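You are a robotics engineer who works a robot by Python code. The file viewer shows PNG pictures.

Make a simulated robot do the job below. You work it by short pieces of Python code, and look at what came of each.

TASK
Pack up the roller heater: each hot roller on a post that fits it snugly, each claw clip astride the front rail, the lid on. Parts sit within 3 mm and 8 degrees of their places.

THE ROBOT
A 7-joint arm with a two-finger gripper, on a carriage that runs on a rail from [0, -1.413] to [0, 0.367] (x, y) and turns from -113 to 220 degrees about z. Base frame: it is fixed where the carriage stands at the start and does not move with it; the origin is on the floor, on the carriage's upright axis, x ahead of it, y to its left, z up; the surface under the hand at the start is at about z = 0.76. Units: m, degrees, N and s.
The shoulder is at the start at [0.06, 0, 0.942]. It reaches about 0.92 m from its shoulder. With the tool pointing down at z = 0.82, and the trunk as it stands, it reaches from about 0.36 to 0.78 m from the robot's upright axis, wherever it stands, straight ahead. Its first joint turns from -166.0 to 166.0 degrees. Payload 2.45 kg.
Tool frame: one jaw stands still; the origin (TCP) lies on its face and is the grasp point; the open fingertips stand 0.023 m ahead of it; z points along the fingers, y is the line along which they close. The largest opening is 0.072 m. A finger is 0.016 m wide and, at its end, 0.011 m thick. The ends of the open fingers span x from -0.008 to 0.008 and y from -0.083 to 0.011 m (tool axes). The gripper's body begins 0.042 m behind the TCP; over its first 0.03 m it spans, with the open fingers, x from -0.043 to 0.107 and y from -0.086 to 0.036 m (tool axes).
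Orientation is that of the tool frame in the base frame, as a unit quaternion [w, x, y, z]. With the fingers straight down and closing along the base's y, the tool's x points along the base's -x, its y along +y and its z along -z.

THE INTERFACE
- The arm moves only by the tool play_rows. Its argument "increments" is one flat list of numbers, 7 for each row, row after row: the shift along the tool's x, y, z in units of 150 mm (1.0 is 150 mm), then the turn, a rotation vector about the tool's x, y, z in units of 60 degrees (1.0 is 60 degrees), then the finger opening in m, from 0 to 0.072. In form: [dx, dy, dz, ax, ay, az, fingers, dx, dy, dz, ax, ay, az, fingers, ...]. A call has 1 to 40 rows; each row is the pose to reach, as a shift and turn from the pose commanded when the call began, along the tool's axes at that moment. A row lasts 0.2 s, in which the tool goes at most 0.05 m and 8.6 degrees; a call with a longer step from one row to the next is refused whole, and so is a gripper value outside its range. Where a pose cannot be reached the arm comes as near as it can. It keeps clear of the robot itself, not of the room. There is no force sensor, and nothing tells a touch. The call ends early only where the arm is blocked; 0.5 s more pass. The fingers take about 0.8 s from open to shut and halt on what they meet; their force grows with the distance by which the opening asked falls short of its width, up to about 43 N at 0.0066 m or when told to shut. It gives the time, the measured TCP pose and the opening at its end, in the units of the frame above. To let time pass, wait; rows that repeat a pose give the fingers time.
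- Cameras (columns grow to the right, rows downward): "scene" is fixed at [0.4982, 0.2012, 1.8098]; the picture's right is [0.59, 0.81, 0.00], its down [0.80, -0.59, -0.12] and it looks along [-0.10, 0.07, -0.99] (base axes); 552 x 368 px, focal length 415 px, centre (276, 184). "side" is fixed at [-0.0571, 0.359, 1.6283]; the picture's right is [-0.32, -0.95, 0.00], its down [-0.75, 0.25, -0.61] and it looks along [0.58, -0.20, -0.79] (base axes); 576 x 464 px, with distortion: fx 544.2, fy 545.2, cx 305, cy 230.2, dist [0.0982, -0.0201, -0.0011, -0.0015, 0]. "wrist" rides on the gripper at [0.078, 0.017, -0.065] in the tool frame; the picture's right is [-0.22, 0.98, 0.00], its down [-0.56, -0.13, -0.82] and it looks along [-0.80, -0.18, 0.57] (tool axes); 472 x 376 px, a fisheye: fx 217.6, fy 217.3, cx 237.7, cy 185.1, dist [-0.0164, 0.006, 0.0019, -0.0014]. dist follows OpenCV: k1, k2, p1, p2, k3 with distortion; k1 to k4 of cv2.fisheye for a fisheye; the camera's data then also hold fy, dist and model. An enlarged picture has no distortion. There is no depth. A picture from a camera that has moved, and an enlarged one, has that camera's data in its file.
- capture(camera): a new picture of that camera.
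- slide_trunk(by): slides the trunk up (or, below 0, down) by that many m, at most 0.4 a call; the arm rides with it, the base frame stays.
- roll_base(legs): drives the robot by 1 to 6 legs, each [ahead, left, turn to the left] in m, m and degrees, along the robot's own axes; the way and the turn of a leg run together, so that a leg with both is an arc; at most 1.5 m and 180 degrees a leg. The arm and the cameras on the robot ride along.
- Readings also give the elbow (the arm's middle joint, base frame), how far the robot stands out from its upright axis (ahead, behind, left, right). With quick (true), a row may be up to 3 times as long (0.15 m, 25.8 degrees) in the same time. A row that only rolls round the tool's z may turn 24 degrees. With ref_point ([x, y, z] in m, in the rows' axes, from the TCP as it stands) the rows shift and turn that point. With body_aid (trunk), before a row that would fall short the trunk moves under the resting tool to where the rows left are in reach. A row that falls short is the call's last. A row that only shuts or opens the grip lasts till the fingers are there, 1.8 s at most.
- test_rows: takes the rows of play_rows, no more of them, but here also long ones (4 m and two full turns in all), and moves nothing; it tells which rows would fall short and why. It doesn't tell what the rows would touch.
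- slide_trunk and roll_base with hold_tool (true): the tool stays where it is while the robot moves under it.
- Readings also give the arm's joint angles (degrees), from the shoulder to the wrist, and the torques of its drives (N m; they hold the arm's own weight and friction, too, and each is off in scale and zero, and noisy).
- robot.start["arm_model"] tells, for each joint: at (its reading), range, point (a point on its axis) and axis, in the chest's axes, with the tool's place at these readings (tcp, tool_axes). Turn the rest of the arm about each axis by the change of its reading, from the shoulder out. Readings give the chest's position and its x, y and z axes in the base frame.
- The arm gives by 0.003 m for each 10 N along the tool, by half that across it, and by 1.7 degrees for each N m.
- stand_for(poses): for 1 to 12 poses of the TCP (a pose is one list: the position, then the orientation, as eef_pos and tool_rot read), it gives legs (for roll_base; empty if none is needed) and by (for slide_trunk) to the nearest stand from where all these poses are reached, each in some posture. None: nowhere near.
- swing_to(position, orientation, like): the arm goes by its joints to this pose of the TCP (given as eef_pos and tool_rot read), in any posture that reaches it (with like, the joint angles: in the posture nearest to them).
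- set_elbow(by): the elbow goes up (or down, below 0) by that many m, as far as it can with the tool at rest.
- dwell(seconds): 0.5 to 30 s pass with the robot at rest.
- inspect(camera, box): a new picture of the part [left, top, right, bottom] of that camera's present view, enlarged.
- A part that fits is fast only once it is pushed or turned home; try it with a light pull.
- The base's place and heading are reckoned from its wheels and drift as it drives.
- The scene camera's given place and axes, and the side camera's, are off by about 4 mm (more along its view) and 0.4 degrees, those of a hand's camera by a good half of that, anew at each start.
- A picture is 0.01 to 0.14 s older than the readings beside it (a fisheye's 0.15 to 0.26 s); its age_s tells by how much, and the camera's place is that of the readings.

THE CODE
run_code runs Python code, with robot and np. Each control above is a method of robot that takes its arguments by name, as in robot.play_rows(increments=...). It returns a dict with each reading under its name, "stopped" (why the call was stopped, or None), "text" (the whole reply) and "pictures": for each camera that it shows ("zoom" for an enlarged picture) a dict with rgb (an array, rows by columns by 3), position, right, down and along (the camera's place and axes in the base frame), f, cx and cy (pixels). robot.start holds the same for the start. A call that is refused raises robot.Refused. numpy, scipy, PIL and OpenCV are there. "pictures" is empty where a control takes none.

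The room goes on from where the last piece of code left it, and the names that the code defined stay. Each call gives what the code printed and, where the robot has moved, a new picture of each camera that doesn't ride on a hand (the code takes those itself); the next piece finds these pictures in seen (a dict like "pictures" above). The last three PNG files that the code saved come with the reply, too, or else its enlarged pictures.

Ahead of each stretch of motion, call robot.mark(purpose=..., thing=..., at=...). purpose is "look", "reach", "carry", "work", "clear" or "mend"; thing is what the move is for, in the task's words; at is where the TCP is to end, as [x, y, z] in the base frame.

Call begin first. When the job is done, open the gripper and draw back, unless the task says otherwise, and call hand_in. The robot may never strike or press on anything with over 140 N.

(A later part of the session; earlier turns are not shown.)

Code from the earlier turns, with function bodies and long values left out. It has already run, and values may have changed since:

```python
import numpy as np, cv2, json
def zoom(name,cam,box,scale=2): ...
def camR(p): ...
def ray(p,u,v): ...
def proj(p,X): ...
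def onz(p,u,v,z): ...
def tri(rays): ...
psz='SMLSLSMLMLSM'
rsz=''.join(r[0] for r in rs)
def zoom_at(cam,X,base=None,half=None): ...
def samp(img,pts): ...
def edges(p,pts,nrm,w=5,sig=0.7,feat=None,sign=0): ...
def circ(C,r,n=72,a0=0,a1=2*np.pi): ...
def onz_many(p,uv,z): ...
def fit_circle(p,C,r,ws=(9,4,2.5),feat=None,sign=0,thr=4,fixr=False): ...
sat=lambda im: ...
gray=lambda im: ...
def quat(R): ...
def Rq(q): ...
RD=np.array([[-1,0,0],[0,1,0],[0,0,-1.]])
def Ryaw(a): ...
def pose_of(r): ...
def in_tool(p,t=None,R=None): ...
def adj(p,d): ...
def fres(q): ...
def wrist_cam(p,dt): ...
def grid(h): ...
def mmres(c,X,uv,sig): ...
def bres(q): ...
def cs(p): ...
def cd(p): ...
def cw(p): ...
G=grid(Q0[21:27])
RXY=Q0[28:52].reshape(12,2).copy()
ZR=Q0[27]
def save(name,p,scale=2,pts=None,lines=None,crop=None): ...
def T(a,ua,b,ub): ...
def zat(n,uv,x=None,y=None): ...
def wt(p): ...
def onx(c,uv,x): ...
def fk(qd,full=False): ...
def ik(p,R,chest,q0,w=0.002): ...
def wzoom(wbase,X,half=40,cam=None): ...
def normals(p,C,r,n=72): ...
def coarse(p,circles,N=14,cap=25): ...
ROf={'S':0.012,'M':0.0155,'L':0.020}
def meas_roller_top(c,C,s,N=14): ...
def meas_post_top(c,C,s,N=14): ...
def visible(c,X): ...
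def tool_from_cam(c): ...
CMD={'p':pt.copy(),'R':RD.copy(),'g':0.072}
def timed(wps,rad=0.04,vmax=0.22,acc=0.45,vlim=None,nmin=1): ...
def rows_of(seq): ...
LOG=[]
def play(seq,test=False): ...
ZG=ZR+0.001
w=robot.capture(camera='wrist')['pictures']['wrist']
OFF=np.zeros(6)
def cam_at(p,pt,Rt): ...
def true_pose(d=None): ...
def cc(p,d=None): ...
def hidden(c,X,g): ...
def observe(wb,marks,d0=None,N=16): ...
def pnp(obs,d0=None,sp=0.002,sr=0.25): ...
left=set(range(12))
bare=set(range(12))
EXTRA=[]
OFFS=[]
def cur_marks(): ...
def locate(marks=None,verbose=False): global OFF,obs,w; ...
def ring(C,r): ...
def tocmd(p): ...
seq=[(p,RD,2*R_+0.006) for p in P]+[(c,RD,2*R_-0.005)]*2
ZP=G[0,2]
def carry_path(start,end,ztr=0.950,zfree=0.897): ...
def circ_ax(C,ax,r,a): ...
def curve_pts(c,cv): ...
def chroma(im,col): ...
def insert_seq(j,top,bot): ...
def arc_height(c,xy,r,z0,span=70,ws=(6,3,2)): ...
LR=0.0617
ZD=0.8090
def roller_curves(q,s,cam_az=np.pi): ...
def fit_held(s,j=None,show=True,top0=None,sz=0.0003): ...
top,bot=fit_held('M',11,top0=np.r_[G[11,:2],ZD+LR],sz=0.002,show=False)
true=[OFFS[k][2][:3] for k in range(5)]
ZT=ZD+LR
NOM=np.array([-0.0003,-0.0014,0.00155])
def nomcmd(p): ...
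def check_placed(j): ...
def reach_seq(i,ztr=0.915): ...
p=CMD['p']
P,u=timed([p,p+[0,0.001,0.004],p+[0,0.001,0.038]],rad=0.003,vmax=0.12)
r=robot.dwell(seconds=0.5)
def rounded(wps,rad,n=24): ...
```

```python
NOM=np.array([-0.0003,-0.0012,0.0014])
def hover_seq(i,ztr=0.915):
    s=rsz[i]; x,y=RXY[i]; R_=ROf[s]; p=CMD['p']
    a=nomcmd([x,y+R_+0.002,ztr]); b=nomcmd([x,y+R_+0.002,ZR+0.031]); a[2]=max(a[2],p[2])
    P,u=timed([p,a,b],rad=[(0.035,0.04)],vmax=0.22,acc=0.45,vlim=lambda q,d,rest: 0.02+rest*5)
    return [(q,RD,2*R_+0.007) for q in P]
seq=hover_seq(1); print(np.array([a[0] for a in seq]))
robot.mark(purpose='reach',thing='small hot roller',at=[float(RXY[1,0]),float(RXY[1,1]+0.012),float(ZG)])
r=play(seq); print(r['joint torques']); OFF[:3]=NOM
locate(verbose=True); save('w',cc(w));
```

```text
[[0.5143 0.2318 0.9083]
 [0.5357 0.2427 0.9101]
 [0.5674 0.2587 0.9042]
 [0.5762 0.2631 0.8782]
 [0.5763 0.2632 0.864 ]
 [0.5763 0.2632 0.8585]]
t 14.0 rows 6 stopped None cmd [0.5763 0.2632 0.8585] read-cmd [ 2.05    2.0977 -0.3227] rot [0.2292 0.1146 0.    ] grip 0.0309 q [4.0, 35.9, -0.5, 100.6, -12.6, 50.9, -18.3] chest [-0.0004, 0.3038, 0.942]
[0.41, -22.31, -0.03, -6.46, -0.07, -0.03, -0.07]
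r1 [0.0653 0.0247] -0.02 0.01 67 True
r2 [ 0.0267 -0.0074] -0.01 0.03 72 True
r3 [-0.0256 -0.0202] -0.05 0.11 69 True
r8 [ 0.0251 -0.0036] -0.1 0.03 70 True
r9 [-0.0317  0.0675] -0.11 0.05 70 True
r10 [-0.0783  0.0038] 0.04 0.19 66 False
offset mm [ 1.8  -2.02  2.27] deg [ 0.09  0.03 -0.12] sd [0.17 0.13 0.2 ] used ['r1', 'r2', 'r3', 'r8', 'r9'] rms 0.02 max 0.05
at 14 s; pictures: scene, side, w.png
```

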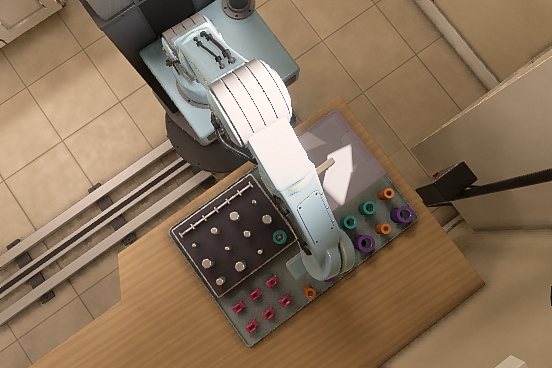

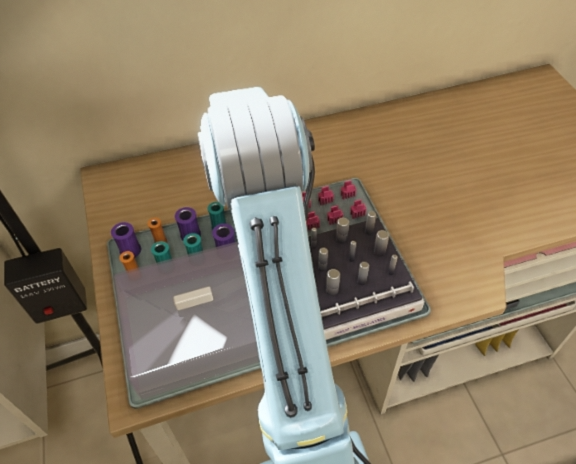

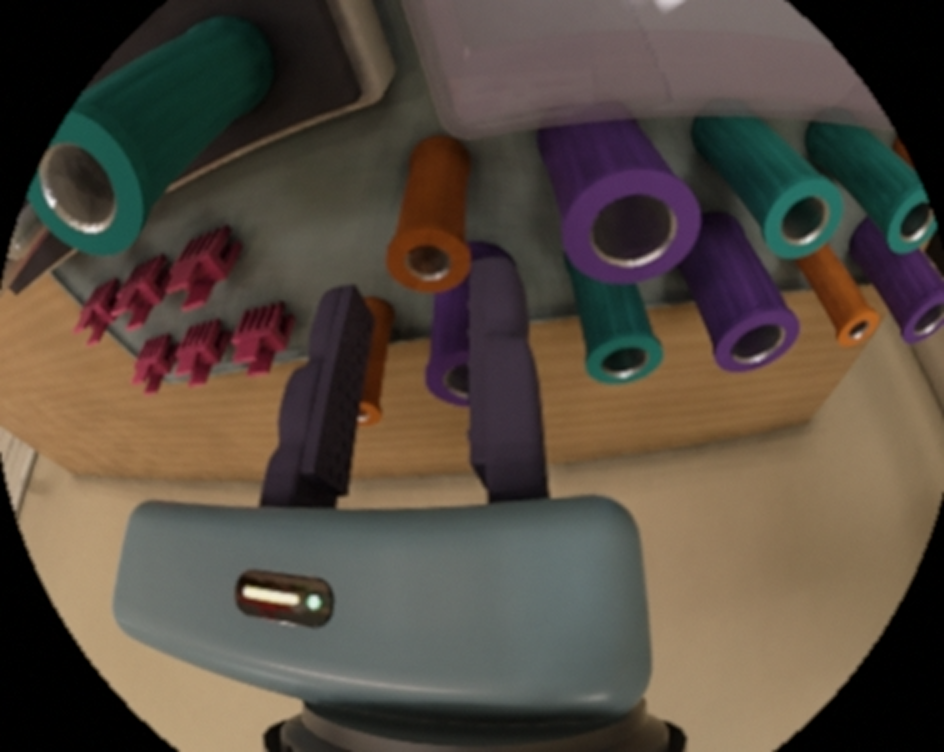

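```python
def tocmd(p): return np.array(p)-np.r_[OFF[:2],NOM[2]]
def grasp_seq(i):
    s=rsz[i]; x,y=RXY[i]; R_=ROf[s]
    a=tocmd([x,y+R_+0.002,ZR+0.024]); b=tocmd([x,y+R_+0.0018,ZG+0.011]); c=tocmd([x,y+R_+0.0005,ZG])
    P,u=timed([CMD['p'],a,b,c],rad=0.004,vmax=0.07,acc=0.3)
    return [(p,RD,CMD['g']) for p in P]+[(c,RD,2*R_-0.005)]
def carry_seq(s,j,ztr=0.952,zfree=0.899):
    st=CMD['p']; end=tocmd([G[j,0],G[j,1]+ROf[s],ZP+0.006+LR+0.001])
    P,u=timed([st,[st[0],st[1],ztr],[end[0],end[1],ztr],end],rad=[(ztr-zfree,0.03),(0.03,ztr-end[2]-0.006)],vmax=0.22,acc=0.45,vlim=lambda q,d,rest: 0.015+rest*5)
    return [(p,RD,CMD['g']) for p in P]
def do_grasp(i):
    r=play(grasp_seq(i)); left.discard(i); locate()
    ok=abs(r['gripper_width']-2*ROf[rsz[i]]+0.001)<0.0015
    t,b=fit_held(rsz[i],show=False); return ok
NAME={'S':'small hot roller','M':'medium hot roller','L':'large hot roller'}
def do_carry(i,j):
    global top,bot
    s=rsz[i]; assert s==psz[j]
    robot.mark(purpose='carry',thing=NAME[s],at=[float(G[j,0]),float(G[j,1]+ROf[s]),float(ZT+0.001)])
    r=play(carry_seq(s,j)); bare.discard(j); locate(); top,bot=fit_held(s,j)
if do_grasp(1): do_carry(1,10)
```

```text
t 15.8 rows 5 stopped None cmd [0.5743 0.2625 0.8285] read-cmd [0.1476 0.5788 0.2773] rot [0.2292 0.1146 0.    ] grip 0.0231 q [4.1, 38.2, -0.4, 102.6, -11.2, 45.7, -17.0] chest [-0.0005, 0.3038, 0.942]
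offset mm [ 0.14 -1.62  1.14] deg [ 0.18 -0.06 -0.1 ] sd [0.22 0.13 0.23] used ['r2', 'r3', 'r8', 'r9'] rms 0.03 max 0.05
roller: top-tcp [  1.97 -12.03  -0.98] bottom shift [ 0.04 -0.19] edge px 0.17 [60, 24, 23] 
t 18.0 rows 9 stopped None cmd [0.5053 0.1668 0.9281] read-cmd [ 1.0634 -0.351  -0.851 ] rot [0.2292 0.1146 0.    ] grip 0.0231 q [15.3, 24.0, -2.3, 108.1, -13.5, 56.2, -33.3] chest [-0.0004, 0.3038, 0.942]
offset mm [-0.68 -1.76  2.19] deg [ 0.23  0.02 -0.1 ] sd [0.09 0.1  0.09] used ['p4', 'p5', 'p6', 'p7', 'p8', 'r2', 'r6', 'r7', 'r8', 'r9', 'on11'] rms 0.12 max 0.33
roller: top-tcp [  2.05 -11.97  -1.07] bottom shift [-0.18 -0.15] edge px 0.18 [60, 24, 50] bottom-post [ 1.05 -0.26  6.72] above deck 58.47
at 18 s; pictures: scene, side, held.png
```

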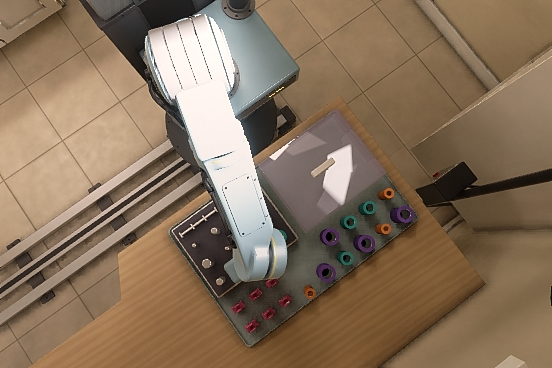

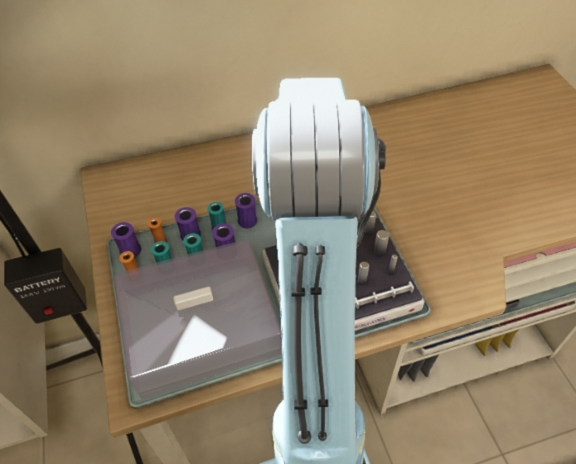

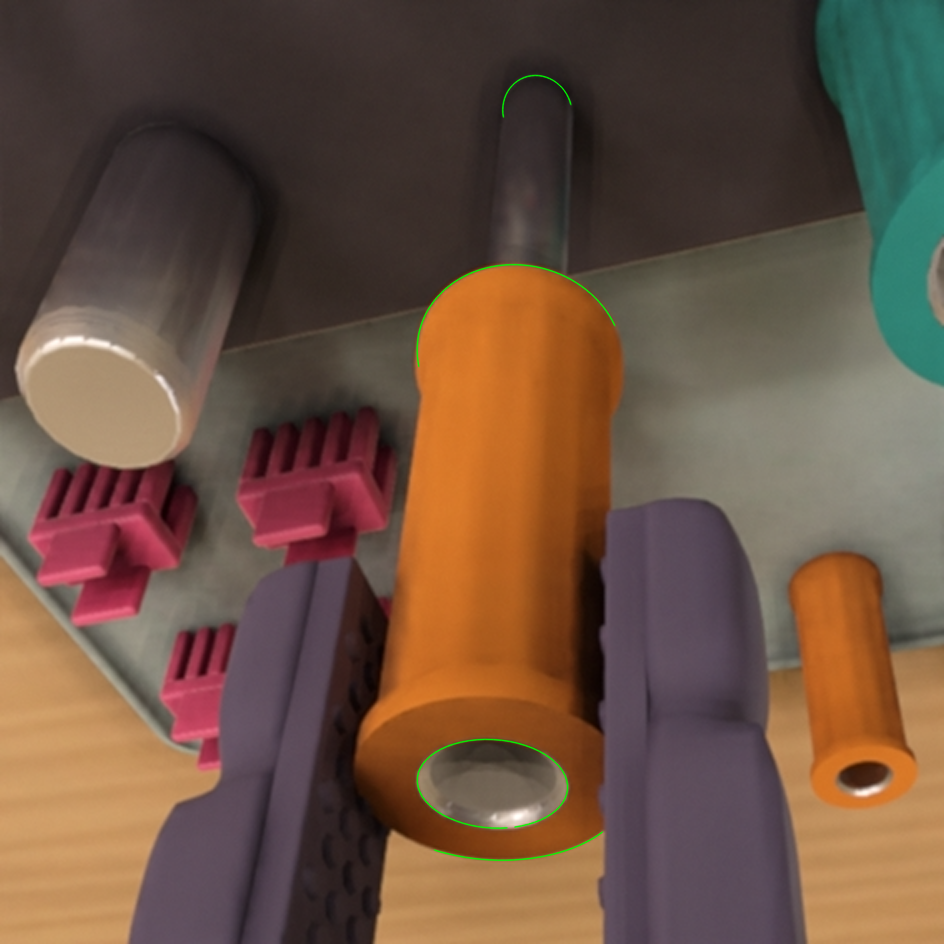

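```python
NOM=np.array([-0.0002,-0.0016,0.0014])
def insert_seq(j,top,bot):
    pt,_=true_pose(); p=CMD['p']
    ex=np.r_[0.5*(OFF[:2]+NOM[:2]),NOM[2]]      # offset expected while going down
    b_=p+ex+(bot-pt); t_=p+ex+(top-pt)
    e0=G[j,:2]-b_[:2]; e1=G[j,:2]-(t_[:2]+b_[:2])/2; gap=b_[2]-ZP
    a=p+np.r_[e0,-(gap-0.0015)]; b=p+np.r_[e0,-(gap+0.008)]; c=p+np.r_[e1,-(b_[2]-ZD+0.0002)]
    P,u=timed([p,a,b,c],rad=0.002,vmax=0.09,acc=0.3,vlim=lambda q,d,rest: 0.025 if d<gap+0.004 else 0.015+rest*6)
    return [(q,RD,CMD['g']) for q in P]
def do_insert(j):
    global top,bot
    r=play(insert_seq(j,top,bot)); print(r['joint torques']); locate(); top,bot=fit_held(psz[j],j)
    return bot[2]-ZD<0.003 and not r['stopped']
def do_clear(j):
    s=psz[j]; p=CMD['p']; g=2*ROf[s]+0.006
    robot.mark(purpose='clear',thing=NAME[s],at=[float(v) for v in p+[0,0.003,0.038]])
    P,u=timed([p+[0,0.0025,0],p+[0,0.003,0.004],p+[0,0.003,0.038]],rad=0.003,vmax=0.14)
    r=play([(p+[0,0.0025,0],RD,g)]+[(q,RD,g) for q in P])
    OFF[2]-=0.002
    locate(); check_placed(j)
if do_insert(10): do_clear(10)
```

```text
t 19.6 rows 7 stopped None cmd [0.504  0.1669 0.8702] read-cmd [1.5476 0.6402 0.6308] rot [0.2292 0.1146 0.    ] grip 0.0231 q [15.5, 28.9, -2.0, 111.8, -10.2, 45.9, -30.6] chest [-0.0005, 0.3038, 0.942]
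[-0.15, -19.4, 0.2, -6.44, -0.15, -0.1, -0.01]
offset mm [ 0.34 -1.51  3.08] deg [ 0.21 -0.08 -0.07] sd [0.1  0.09 0.17] used ['p6', 'p7', 'r2', 'r6', 'r7', 'r8', 'r9', 'on11'] rms 0.07 max 0.19
roller: top-tcp [  1.97 -11.95  -0.97] bottom shift [-0.23 -0.07] edge px 0.15 [60, 24, 50] bottom-post [  0.56   0.2  -50.17] above deck 1.58
t 20.9 rows 4 stopped None cmd [0.504  0.1699 0.9082] read-cmd [ 0.0476 -1.1598  0.1308] rot [0.2292 0.1146 0.    ] grip 0.0299 q [15.1, 25.4, -2.2, 109.8, -12.3, 52.5, -32.0] chest [-0.0004, 0.3038, 0.942]
offset mm [ 0.62 -2.51  0.49] deg [ 0.14 -0.07 -0.15] sd [0.09 0.08 0.16] used ['p5', 'p6', 'p7', 'r2', 'r6', 'r7', 'r8', 'r9', 'on11'] rms 0.1 max 0.25
roller: top-tcp [  1.63 -13.97 -38.51] bottom shift [-0.36  0.01] edge px 0.23 [59, 24, 49] bottom-post [  0.37   0.27 -52.31] above deck -0.56
placed top-post mm [0.08 0.47] dr -0.03 0.02 64
at 21 s; pictures: scene, side, held.png, placed.png
```

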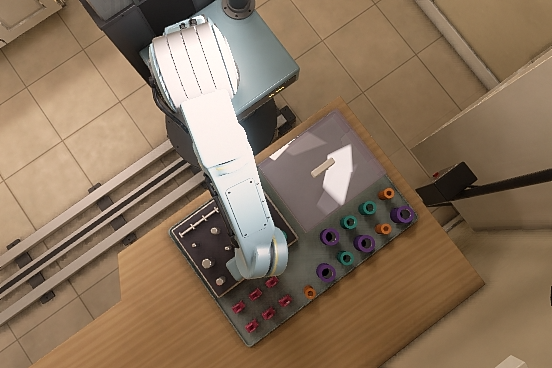

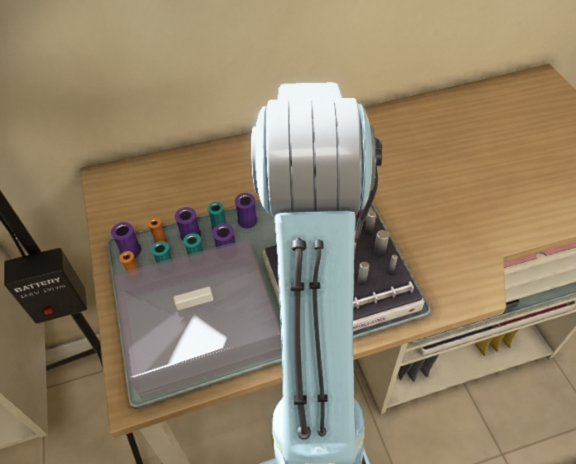

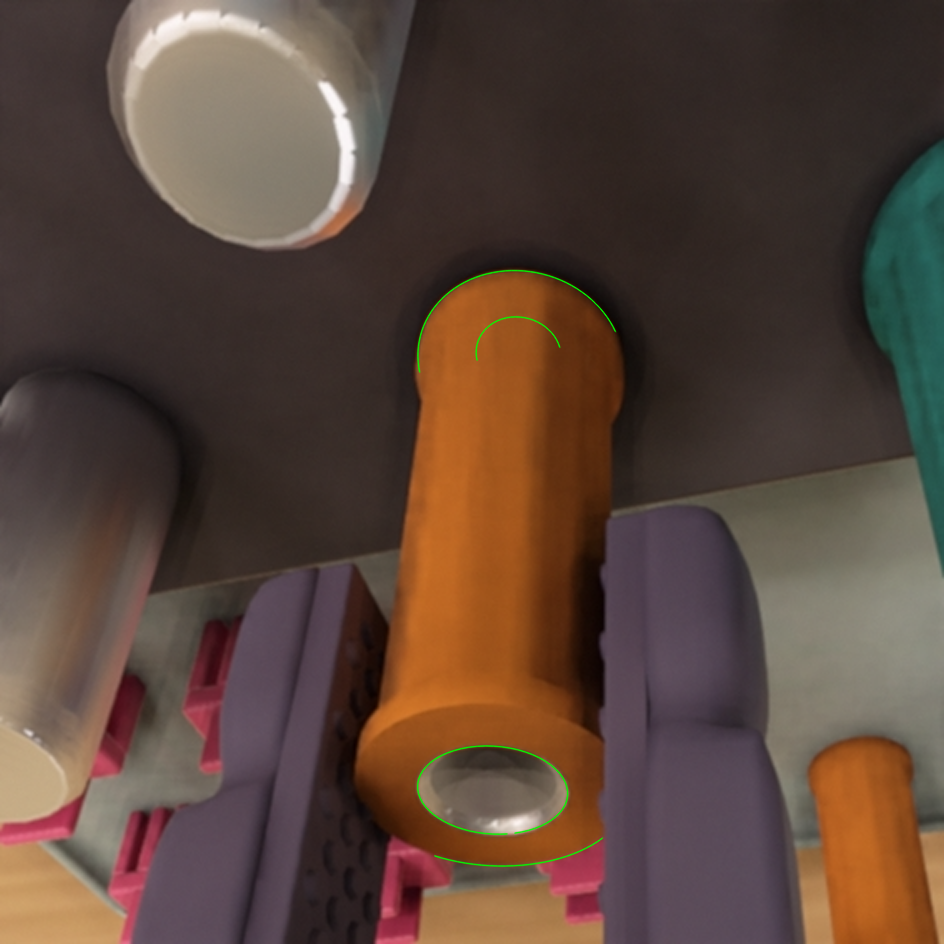

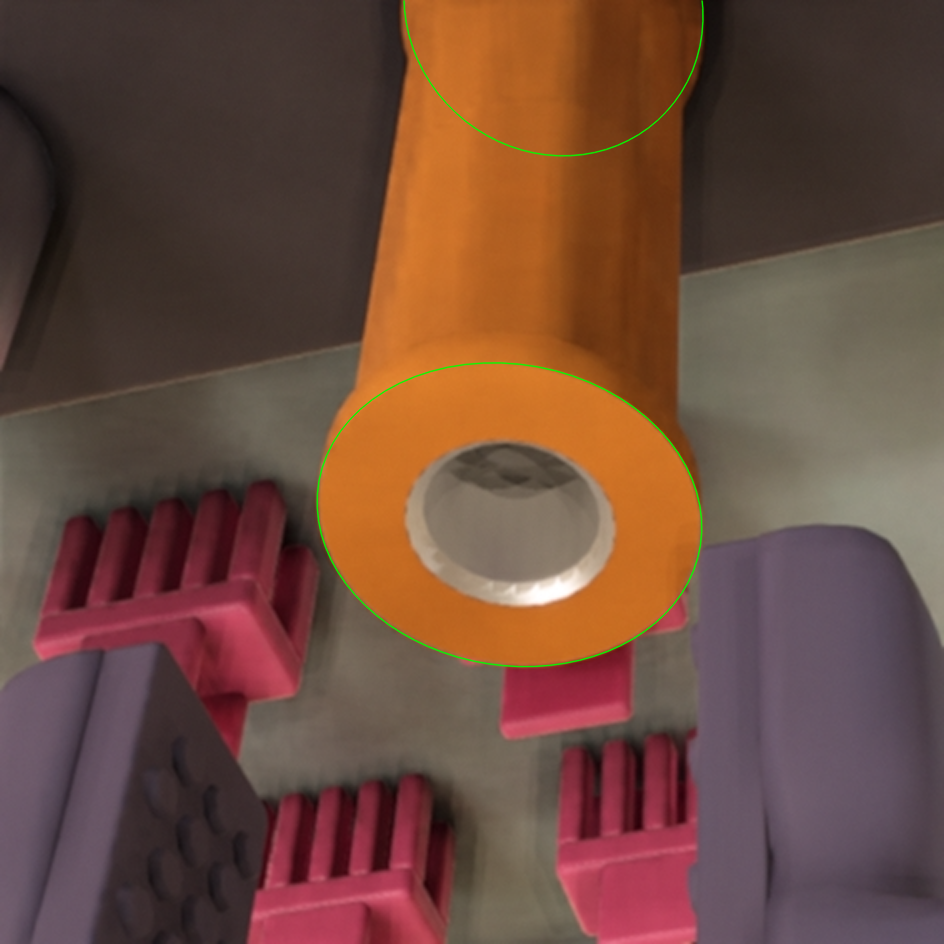

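```python
def reach_seq(i,ztr=0.915):
    s=rsz[i]; x,y=RXY[i]; R_=ROf[s]; p=CMD['p']
    a=nomcmd([x,y+R_+0.003,ztr]); b=nomcmd([x,y+R_+0.003,ZG+0.014]); c=nomcmd([x,y+R_+0.0003,ZG]); a[2]=max(a[2],p[2])
    P,u=timed([p,a,b,c],rad=[(0.035,0.038),0.004],vmax=0.22,acc=0.45,vlim=lambda q,d,rest: 0.03+rest*2.2)
    return [(q,RD,2*R_+0.008) for q in P]+[(c,RD,2*R_-0.005)]
def do_pick(i):
    s=rsz[i]; robot.mark(purpose='reach',thing=NAME[s],at=[float(RXY[i,0]),float(RXY[i,1]+ROf[s]),float(ZG)])
    r=play(reach_seq(i)); left.discard(i); OFF[:3]=NOM
    global w
    w=robot.capture(camera='wrist')['pictures']['wrist']
    t,b=fit_held(s,show=False); pt,_=true_pose()
    ok=abs(r['gripper_width']-2*ROf[s]+0.001)<0.0015 and np.abs(b-t)[:2].max()<0.003 and abs(t[0]-pt[0])<0.004
    return ok
def tocmd(p): return nomcmd(p)
print(np.array([a[0] for a in reach_seq(2)]))
if do_pick(2): do_carry(2,9)
```

```text
[[0.5078 0.1785 0.9085]
 [0.5183 0.2017 0.9092]
 [0.5344 0.2377 0.9105]
 [0.5514 0.2754 0.9117]
 [0.5683 0.313  0.9104]
 [0.576  0.3301 0.8832]
 [0.5761 0.3304 0.8599]
 [0.5761 0.3304 0.8446]
 [0.5761 0.3289 0.8345]
 [0.5761 0.3277 0.8285]
 [0.5761 0.3277 0.8285]]
t 23.9 rows 11 stopped None cmd [0.5761 0.3277 0.8285] read-cmd [-0.4296  0.4533 -0.9227] rot [ 0.     -0.2292  0.    ] grip 0.0388 q [-3.3, 38.2, -0.6, 102.9, -11.2, 45.0, -9.3] chest [-0.0005, 0.3038, 0.942]
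roller: top-tcp [  1.92 -20.62  -1.32] bottom shift [-0.06  0.52] edge px 0.22 [58, 24, 3] 
t 26.5 rows 11 stopped None cmd [0.5058 0.119  0.9281] read-cmd [-0.7942  0.9186 -1.951 ] rot [ 0.     -0.2292  0.    ] grip 0.0388 q [19.5, 25.7, -3.9, 105.1, -12.9, 57.2, -39.8] chest [-0.0004, 0.3038, 0.942]
offset mm [-0.01 -2.5   1.45] deg [-0.01 -0.34 -0.08] sd [0.09 0.1  0.13] used ['p4', 'p5', 'p6', 'p8', 'r6', 'r7', 'r8', 'on11', 'on10'] rms 0.12 max 0.33
roller: top-tcp [  1.26 -20.18  -0.75] bottom shift [-0.44  0.2 ] edge px 0.24 [60, 24, 45] bottom-post [ 1.01 -0.88  6.3 ] above deck 58.06
at 26 s; pictures: scene, side, held.png
```

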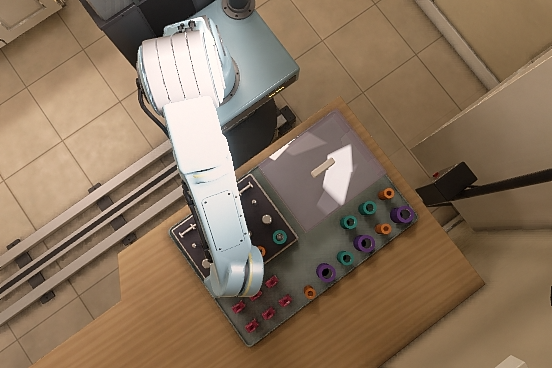

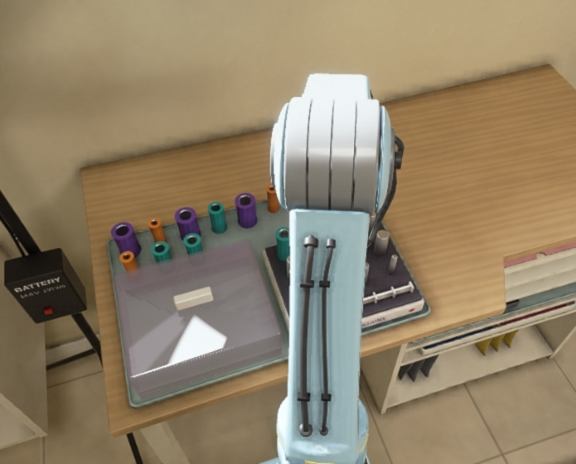

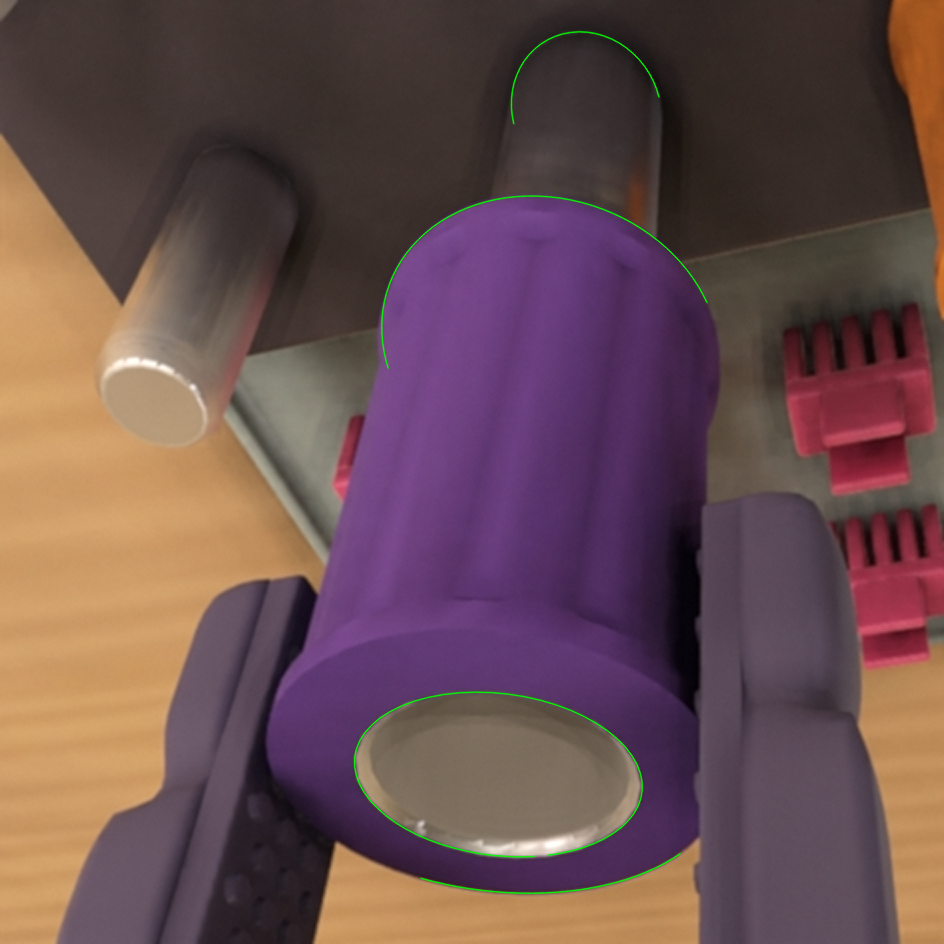

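```python
def do_carry(i,j):
    global top,bot,w
    s=rsz[i]; assert s==psz[j]
    robot.mark(purpose='carry',thing=NAME[s],at=[float(G[j,0]),float(G[j,1]+ROf[s]),float(ZT+0.001)])
    r=play(carry_seq(s,j)); bare.discard(j); OFF[:3]=NOM; locate(); top,bot=fit_held(s,j)
    return (not r['stopped']) and np.abs(bot-G[j])[:2].max()<0.004 and np.abs(bot-top)[:2].max()<0.002
def do_pick(i):
    global w,INH
    s=rsz[i]; robot.mark(purpose='reach',thing=NAME[s],at=[float(RXY[i,0]),float(RXY[i,1]+ROf[s]),float(ZG)])
    r=play(reach_seq(i)); left.discard(i); OFF[:3]=NOM
    w=robot.capture(camera='wrist')['pictures']['wrist']
    t,b=fit_held(s,show=False); pt,_=true_pose(); INH=t-pt
    return (not r['stopped']) and abs(r['gripper_width']-2*ROf[s]+0.001)<0.0015 and np.abs(b-t)[:2].max()<0.003 and abs(t[0]-pt[0])<0.004
def carry_seq(s,j,ztr=0.952,zfree=0.899):
    st=CMD['p']; end=nomcmd([G[j,0]-np.clip(INH[0],-0.003,0.003)*0.8,G[j,1]+ROf[s],ZP+0.006+LR+0.001])
    P,u=timed([st,[st[0],st[1],ztr],[end[0],end[1],ztr],end],rad=[(ztr-zfree,0.03),(0.03,ztr-end[2]-0.006)],vmax=0.22,acc=0.45,vlim=lambda q,d,rest: 0.015+rest*5)
    return [(p,RD,CMD['g']) for p in P]
if do_insert(9):
    do_clear(9)
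    if do_pick(3): print(do_carry(3,8))
```

```text
t 28.1 rows 7 stopped None cmd [0.5047 0.1195 0.8698] read-cmd [-0.0592 -0.6138 -0.0459] rot [ 0.     -0.2292  0.    ] grip 0.0388 q [19.8, 30.6, -3.5, 108.7, -9.5, 47.0, -37.2] chest [-0.0007, 0.3038, 0.9421]
[0.47, -16.92, 0.44, -5.62, -0.01, 0.06, -0.09]
offset mm [-0.21 -1.58  2.72] deg [-0.13 -0.4  -0.12] sd [0.1  0.08 0.13] used ['p5', 'r6', 'r7', 'r8', 'on11', 'on10'] rms 0.04 max 0.07
roller: top-tcp [  1.24 -20.22  -0.7 ] bottom shift [-0.33  0.04] edge px 0.24 [60, 24, 46] bottom-post [ -0.23   0.37 -50.59] above deck 1.16
t 29.4 rows 4 stopped None cmd [0.5047 0.1225 0.9078] read-cmd [1.1408 0.2862 0.3541] rot [ 0.     -0.1146  0.    ] grip 0.0459 q [19.1, 27.2, -3.8, 106.7, -11.8, 53.7, -38.3] chest [-0.0005, 0.3038, 0.942]
offset mm [ 0.07 -1.    0.07] deg [-0.11 -0.27 -0.14] sd [0.08 0.09 0.12] used ['p5', 'p6', 'p8', 'r6', 'r7', 'r8', 'on11', 'on10'] rms 0.06 max 0.11
roller: top-tcp [  1.72 -24.05 -38.45] bottom shift [-0.53 -0.1 ] edge px 0.4 [59, 23, 45] bottom-post [  0.33  -0.02 -52.98] above deck -1.23
placed top-post mm [-0.39  0.65] dr -0.07 0.04 65
t 32.8 rows 13 stopped None cmd [0.576  0.381  0.8285] read-cmd [ 1.0316  1.3132 -0.9227] rot [ 0.     -0.1146  0.    ] grip 0.0298 q [-9.5, 39.0, -1.1, 101.0, -11.1, 46.5, -4.3] chest [-0.0005, 0.3038, 0.942]
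roller: top-tcp [ -0.5  -16.21  -2.2 ] bottom shift [0.66 0.03] edge px 0.24 [59, 23, 5] 
t 36.0 rows 14 stopped None cmd [0.5063 0.0587 0.9281] read-cmd [ 0.2867 -0.529  -0.851 ] rot [ 0.     -0.1146  0.    ] grip 0.0298 q [24.7, 29.0, -5.6, 99.1, -12.9, 60.8, -48.1] chest [-0.0004, 0.3038, 0.942]
offset mm [-0.17 -2.07  1.75] deg [-0.08 -0.26 -0.07] sd [0.11 0.14 0.21] used ['p4', 'p5', 'r6', 'r7', 'on10', 'on9'] rms 0.06 max 0.13
roller: top-tcp [ -1.38 -15.68  -1.48] bottom shift [-0.35  0.05] edge px 0.21 [60, 24, 47] bottom-post [-1.3  -0.6   5.87] above deck 57.62
True
at 36 s; pictures: scene, side, placed.png, held.png
```

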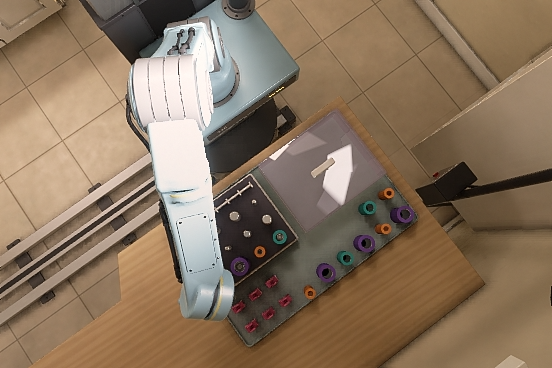

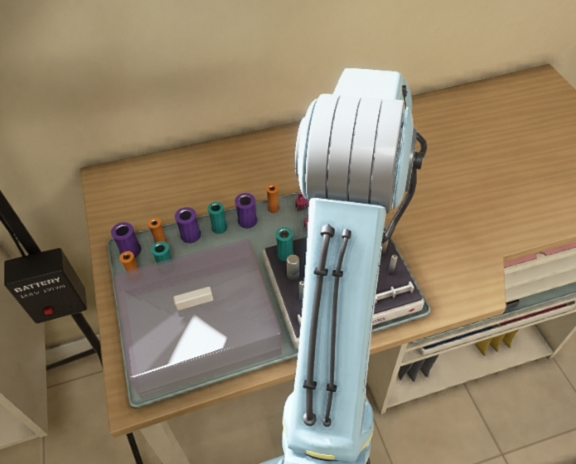

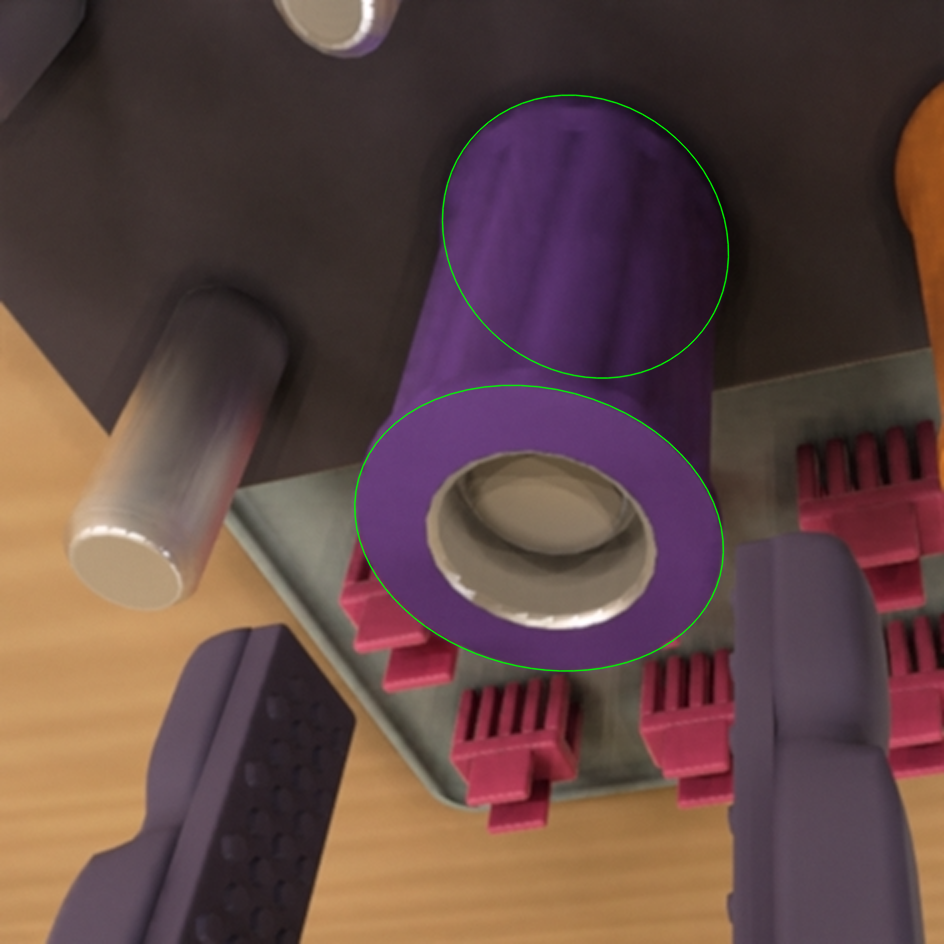

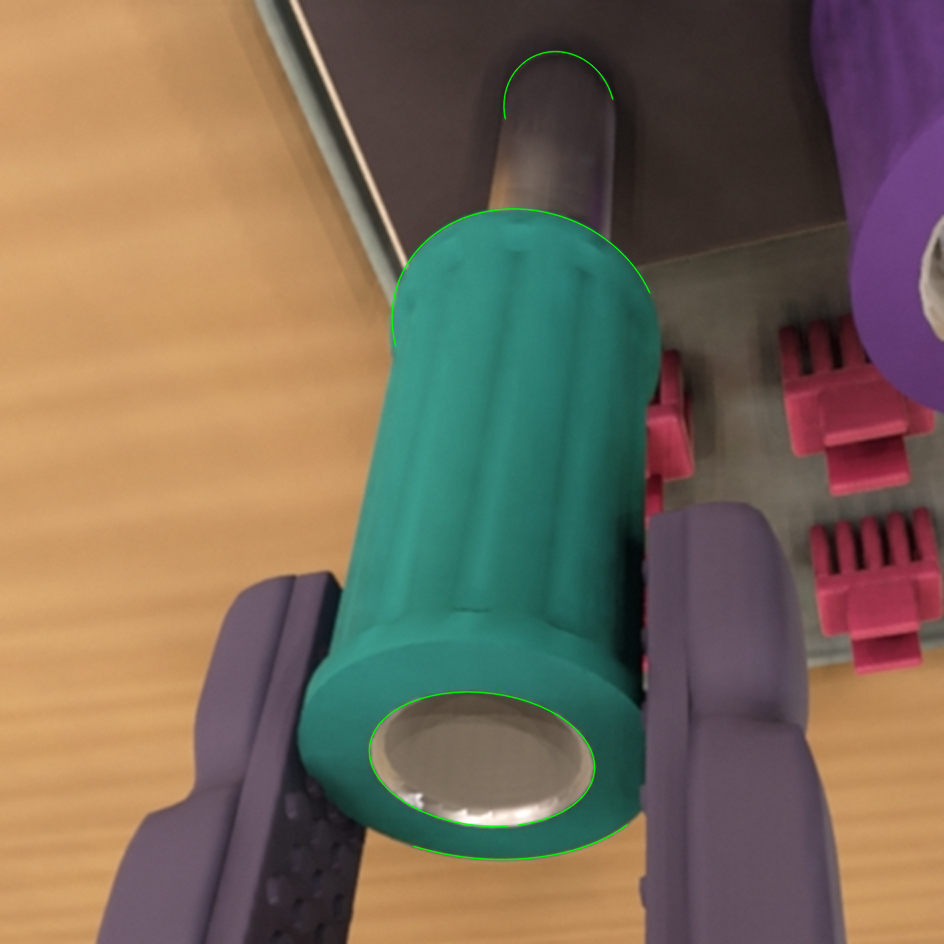

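```python
def cycle(j,i2,j2):
    if not do_insert(j): print('INSERT PROBLEM'); return
    do_clear(j)
    if i2 is None: return
    if not do_pick(i2): print('PICK PROBLEM'); return
    print('ready',do_carry(i2,j2))
cycle(8,7,7)
```

```text
t 37.7 rows 6 stopped None cmd [0.5075 0.0591 0.8706] read-cmd [ 0.4497  0.0773 -1.0752] rot [ 0.     -0.1146  0.    ] grip 0.0298 q [25.0, 33.8, -5.0, 102.3, -9.5, 51.3, -45.6] chest [-0.0005, 0.3038, 0.942]
[0.07, -20.3, -0.39, -6.48, -0.23, -0.09, 0.01]
offset mm [ 0.33 -1.81  1.43] deg [-0.08 -0.23 -0.09] sd [0.11 0.09 0.17] used ['p4', 'r6', 'r7', 'on10', 'on9'] rms 0.06 max 0.1
roller: top-tcp [ -1.42 -15.66  -1.46] bottom shift [-0.31 -0.01] edge px 0.22 [60, 23, 43] bottom-post [  0.34   0.02 -51.91] above deck -0.16
t 39.0 rows 4 stopped None cmd [0.5075 0.0621 0.9086] read-cmd [-0.0503  0.3773  0.2248] rot [-0.1146 -0.1146  0.    ] grip 0.0368 q [24.4, 30.3, -5.3, 100.7, -11.7, 57.3, -46.6] chest [-0.0005, 0.3038, 0.942]
offset mm [ 0.17 -1.37 -0.03] deg [-0.05 -0.21 -0.15] sd [0.11 0.11 0.2 ] used ['p4', 'p5', 'r6', 'r7', 'on10', 'on9'] rms 0.06 max 0.13
roller: top-tcp [ -0.83 -19.57 -39.1 ] bottom shift [-0.54  0.04] edge px 0.23 [54, 24, 46] bottom-post [  0.54  -0.4  -53.  ] above deck -1.25
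placed top-post mm [-0.04  0.07] dr -0.12 0.03 66
t 42.2 rows 13 stopped None cmd [0.638  0.2701 0.8285] read-cmd [-0.3766  0.6161 -1.0227] rot [ 0.     -0.1146  0.    ] grip 0.0392 q [1.0, 45.1, -3.3, 87.7, -11.4, 55.1, -20.2] chest [-0.0005, 0.3038, 0.942]
roller: top-tcp [  0.43 -20.27  -0.93] bottom shift [-0.33  0.12] edge px 0.18 [59, 24, 46] 
t 44.8 rows 11 stopped None cmd [0.4554 0.2304 0.9281] read-cmd [ 0.8896 -0.381  -1.751 ] rot [ 0.     -0.1146  0.1146] grip 0.0392 q [6.2, 16.8, -5.2, 120.3, -10.9, 50.0, -26.0] chest [-0.0004, 0.3038, 0.942]
offset mm [ 0.54 -2.96  1.27] deg [-0.07 -0.26 -0.02] sd [0.1  0.12 0.14] used ['p1', 'p2', 'p3', 'p5', 'p6', 'r4', 'r8', 'r9', 'r10', 'r11', 'on9', 'on8'] rms 0.1 max 0.26
roller: top-tcp [  0.48 -20.16  -0.91] bottom shift [-0.34  0.07] edge px 0.2 [60, 24, 45] bottom-post [ 0.53 -1.44  5.96] above deck 57.71
ready True
at 45 s; pictures: scene, side, placed.png, held.png
```

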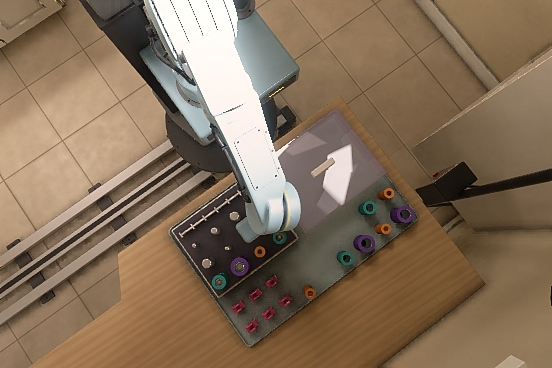

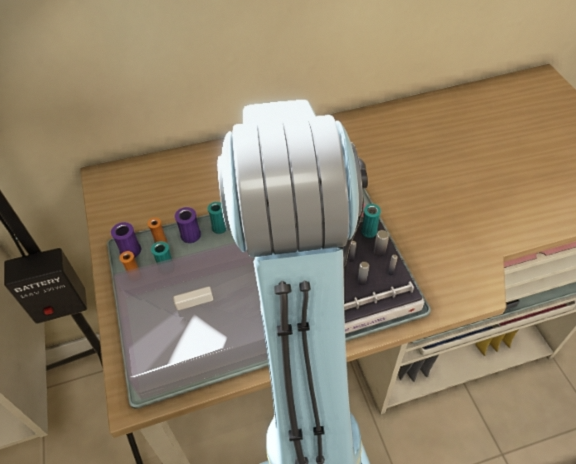

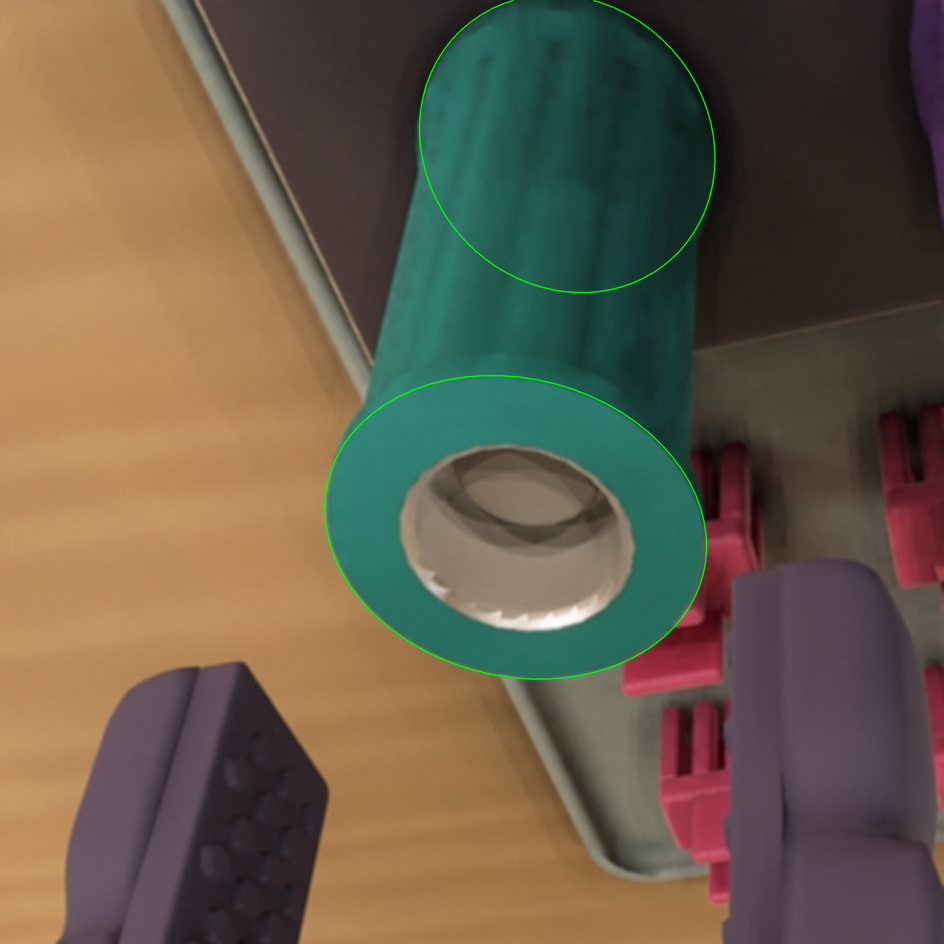

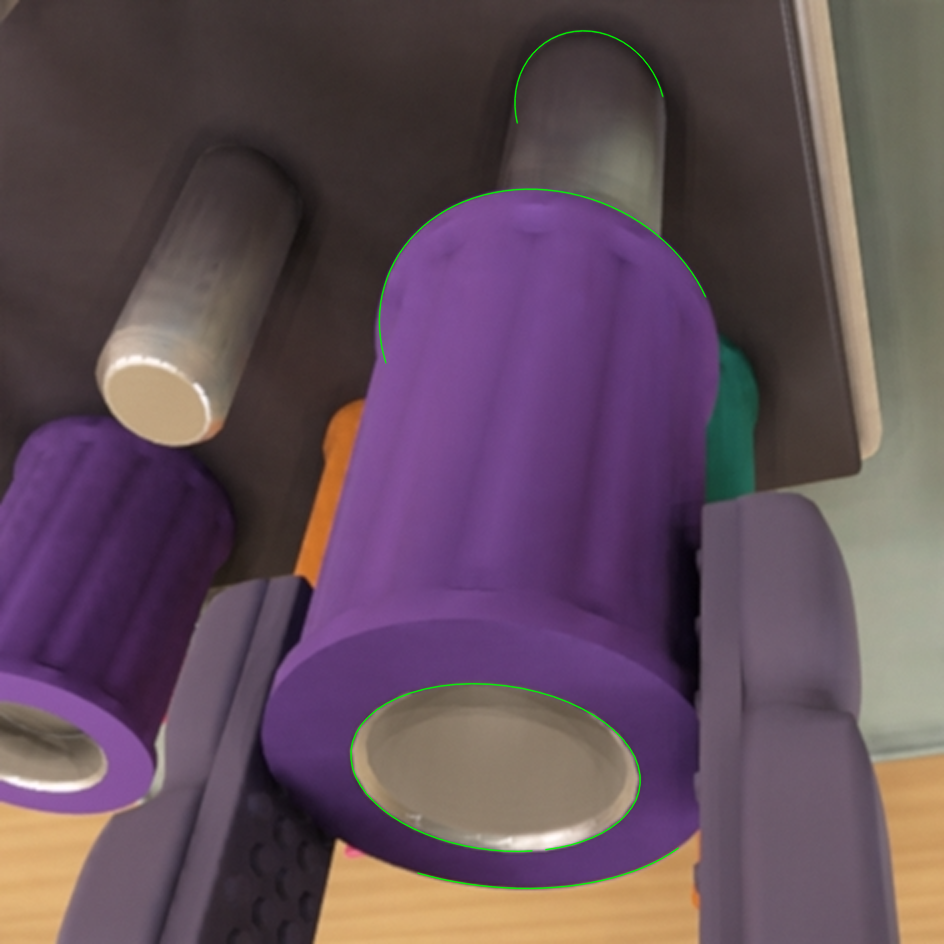

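```python
NOM=np.array([0.0001,-0.0017,0.0012])
cycle(7,8,6)
```

```text
t 46.3 rows 6 stopped None cmd [0.4549 0.2312 0.8702] read-cmd [-0.0251 -0.429   0.1897] rot [ 0.     -0.1146  0.    ] grip 0.0392 q [6.6, 22.7, -4.6, 124.2, -6.7, 38.4, -23.4] chest [-0.0005, 0.3038, 0.942]
[0.7, -15.53, 0.22, -5.68, -0.08, -0.06, -0.09]
offset mm [ 0.38 -3.13  3.78] deg [ 0.01 -0.23 -0.  ] sd [0.06 0.1  0.12] used ['p3', 'r4', 'r8', 'r9', 'r10', 'on11', 'on9', 'on8'] rms 0.04 max 0.11
roller: top-tcp [  0.42 -20.05  -0.86] bottom shift [-0.31  0.1 ] edge px 0.24 [60, 24, 45] bottom-post [ -0.14  -0.64 -49.32] above deck 2.43
t 47.5 rows 4 stopped None cmd [0.4549 0.2342 0.9082] read-cmd [-0.1251  0.771   0.2897] rot [ 0.     -0.1146  0.    ] grip 0.0458 q [5.6, 18.5, -4.9, 122.0, -9.5, 45.9, -24.2] chest [-0.0004, 0.3039, 0.942]
offset mm [ 0.05 -1.92 -1.17] deg [-0.05 -0.27 -0.11] sd [0.07 0.11 0.14] used ['p2', 'p3', 'r4', 'r8', 'r9', 'r10', 'r11', 'on11', 'on9', 'on8'] rms 0.07 max 0.22
roller: top-tcp [  1.42 -23.51 -37.41] bottom shift [-0.31 -0.23] edge px 0.47 [56, 24, 42] bottom-post [  0.53  -0.22 -52.82] above deck -1.07
placed top-post mm [-0.21  0.49] dr -0.03 0.03 68
t 50.7 rows 12 stopped None cmd [0.6376 0.3234 0.8287] read-cmd [-0.2538  0.3556  1.0773] rot [-0.1146 -0.1146 -0.1146] grip 0.0301 q [-3.9, 44.9, -2.9, 87.9, -12.0, 55.1, -14.5] chest [-0.0005, 0.3038, 0.942]
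roller: top-tcp [  0.58 -15.89  -2.12] bottom shift [-0.49  0.4 ] edge px 0.18 [59, 24, 47] 
t 53.4 rows 12 stopped None cmd [0.4551 0.1702 0.9283] read-cmd [ 0.9871 -1.7286 -0.651 ] rot [ 0.     -0.1146  0.    ] grip 0.0301 q [13.5, 18.6, -6.3, 117.4, -10.6, 51.4, -34.9] chest [-0.0004, 0.3038, 0.942]
offset mm [ 1.32 -2.07  2.09] deg [-0.05 -0.2  -0.11] sd [0.08 0.08 0.09] used ['p0', 'p1', 'p2', 'p3', 'p4', 'r6', 'r9', 'on11', 'on8', 'on7'] rms 0.12 max 0.33
roller: top-tcp [  0.5  -15.71  -2.08] bottom shift [-0.53  0.33] edge px 0.17 [60, 24, 47] bottom-post [ 0.73 -0.24  5.81] above deck 57.56
ready True
at 53 s; pictures: scene, side, placed.png, held.png
```

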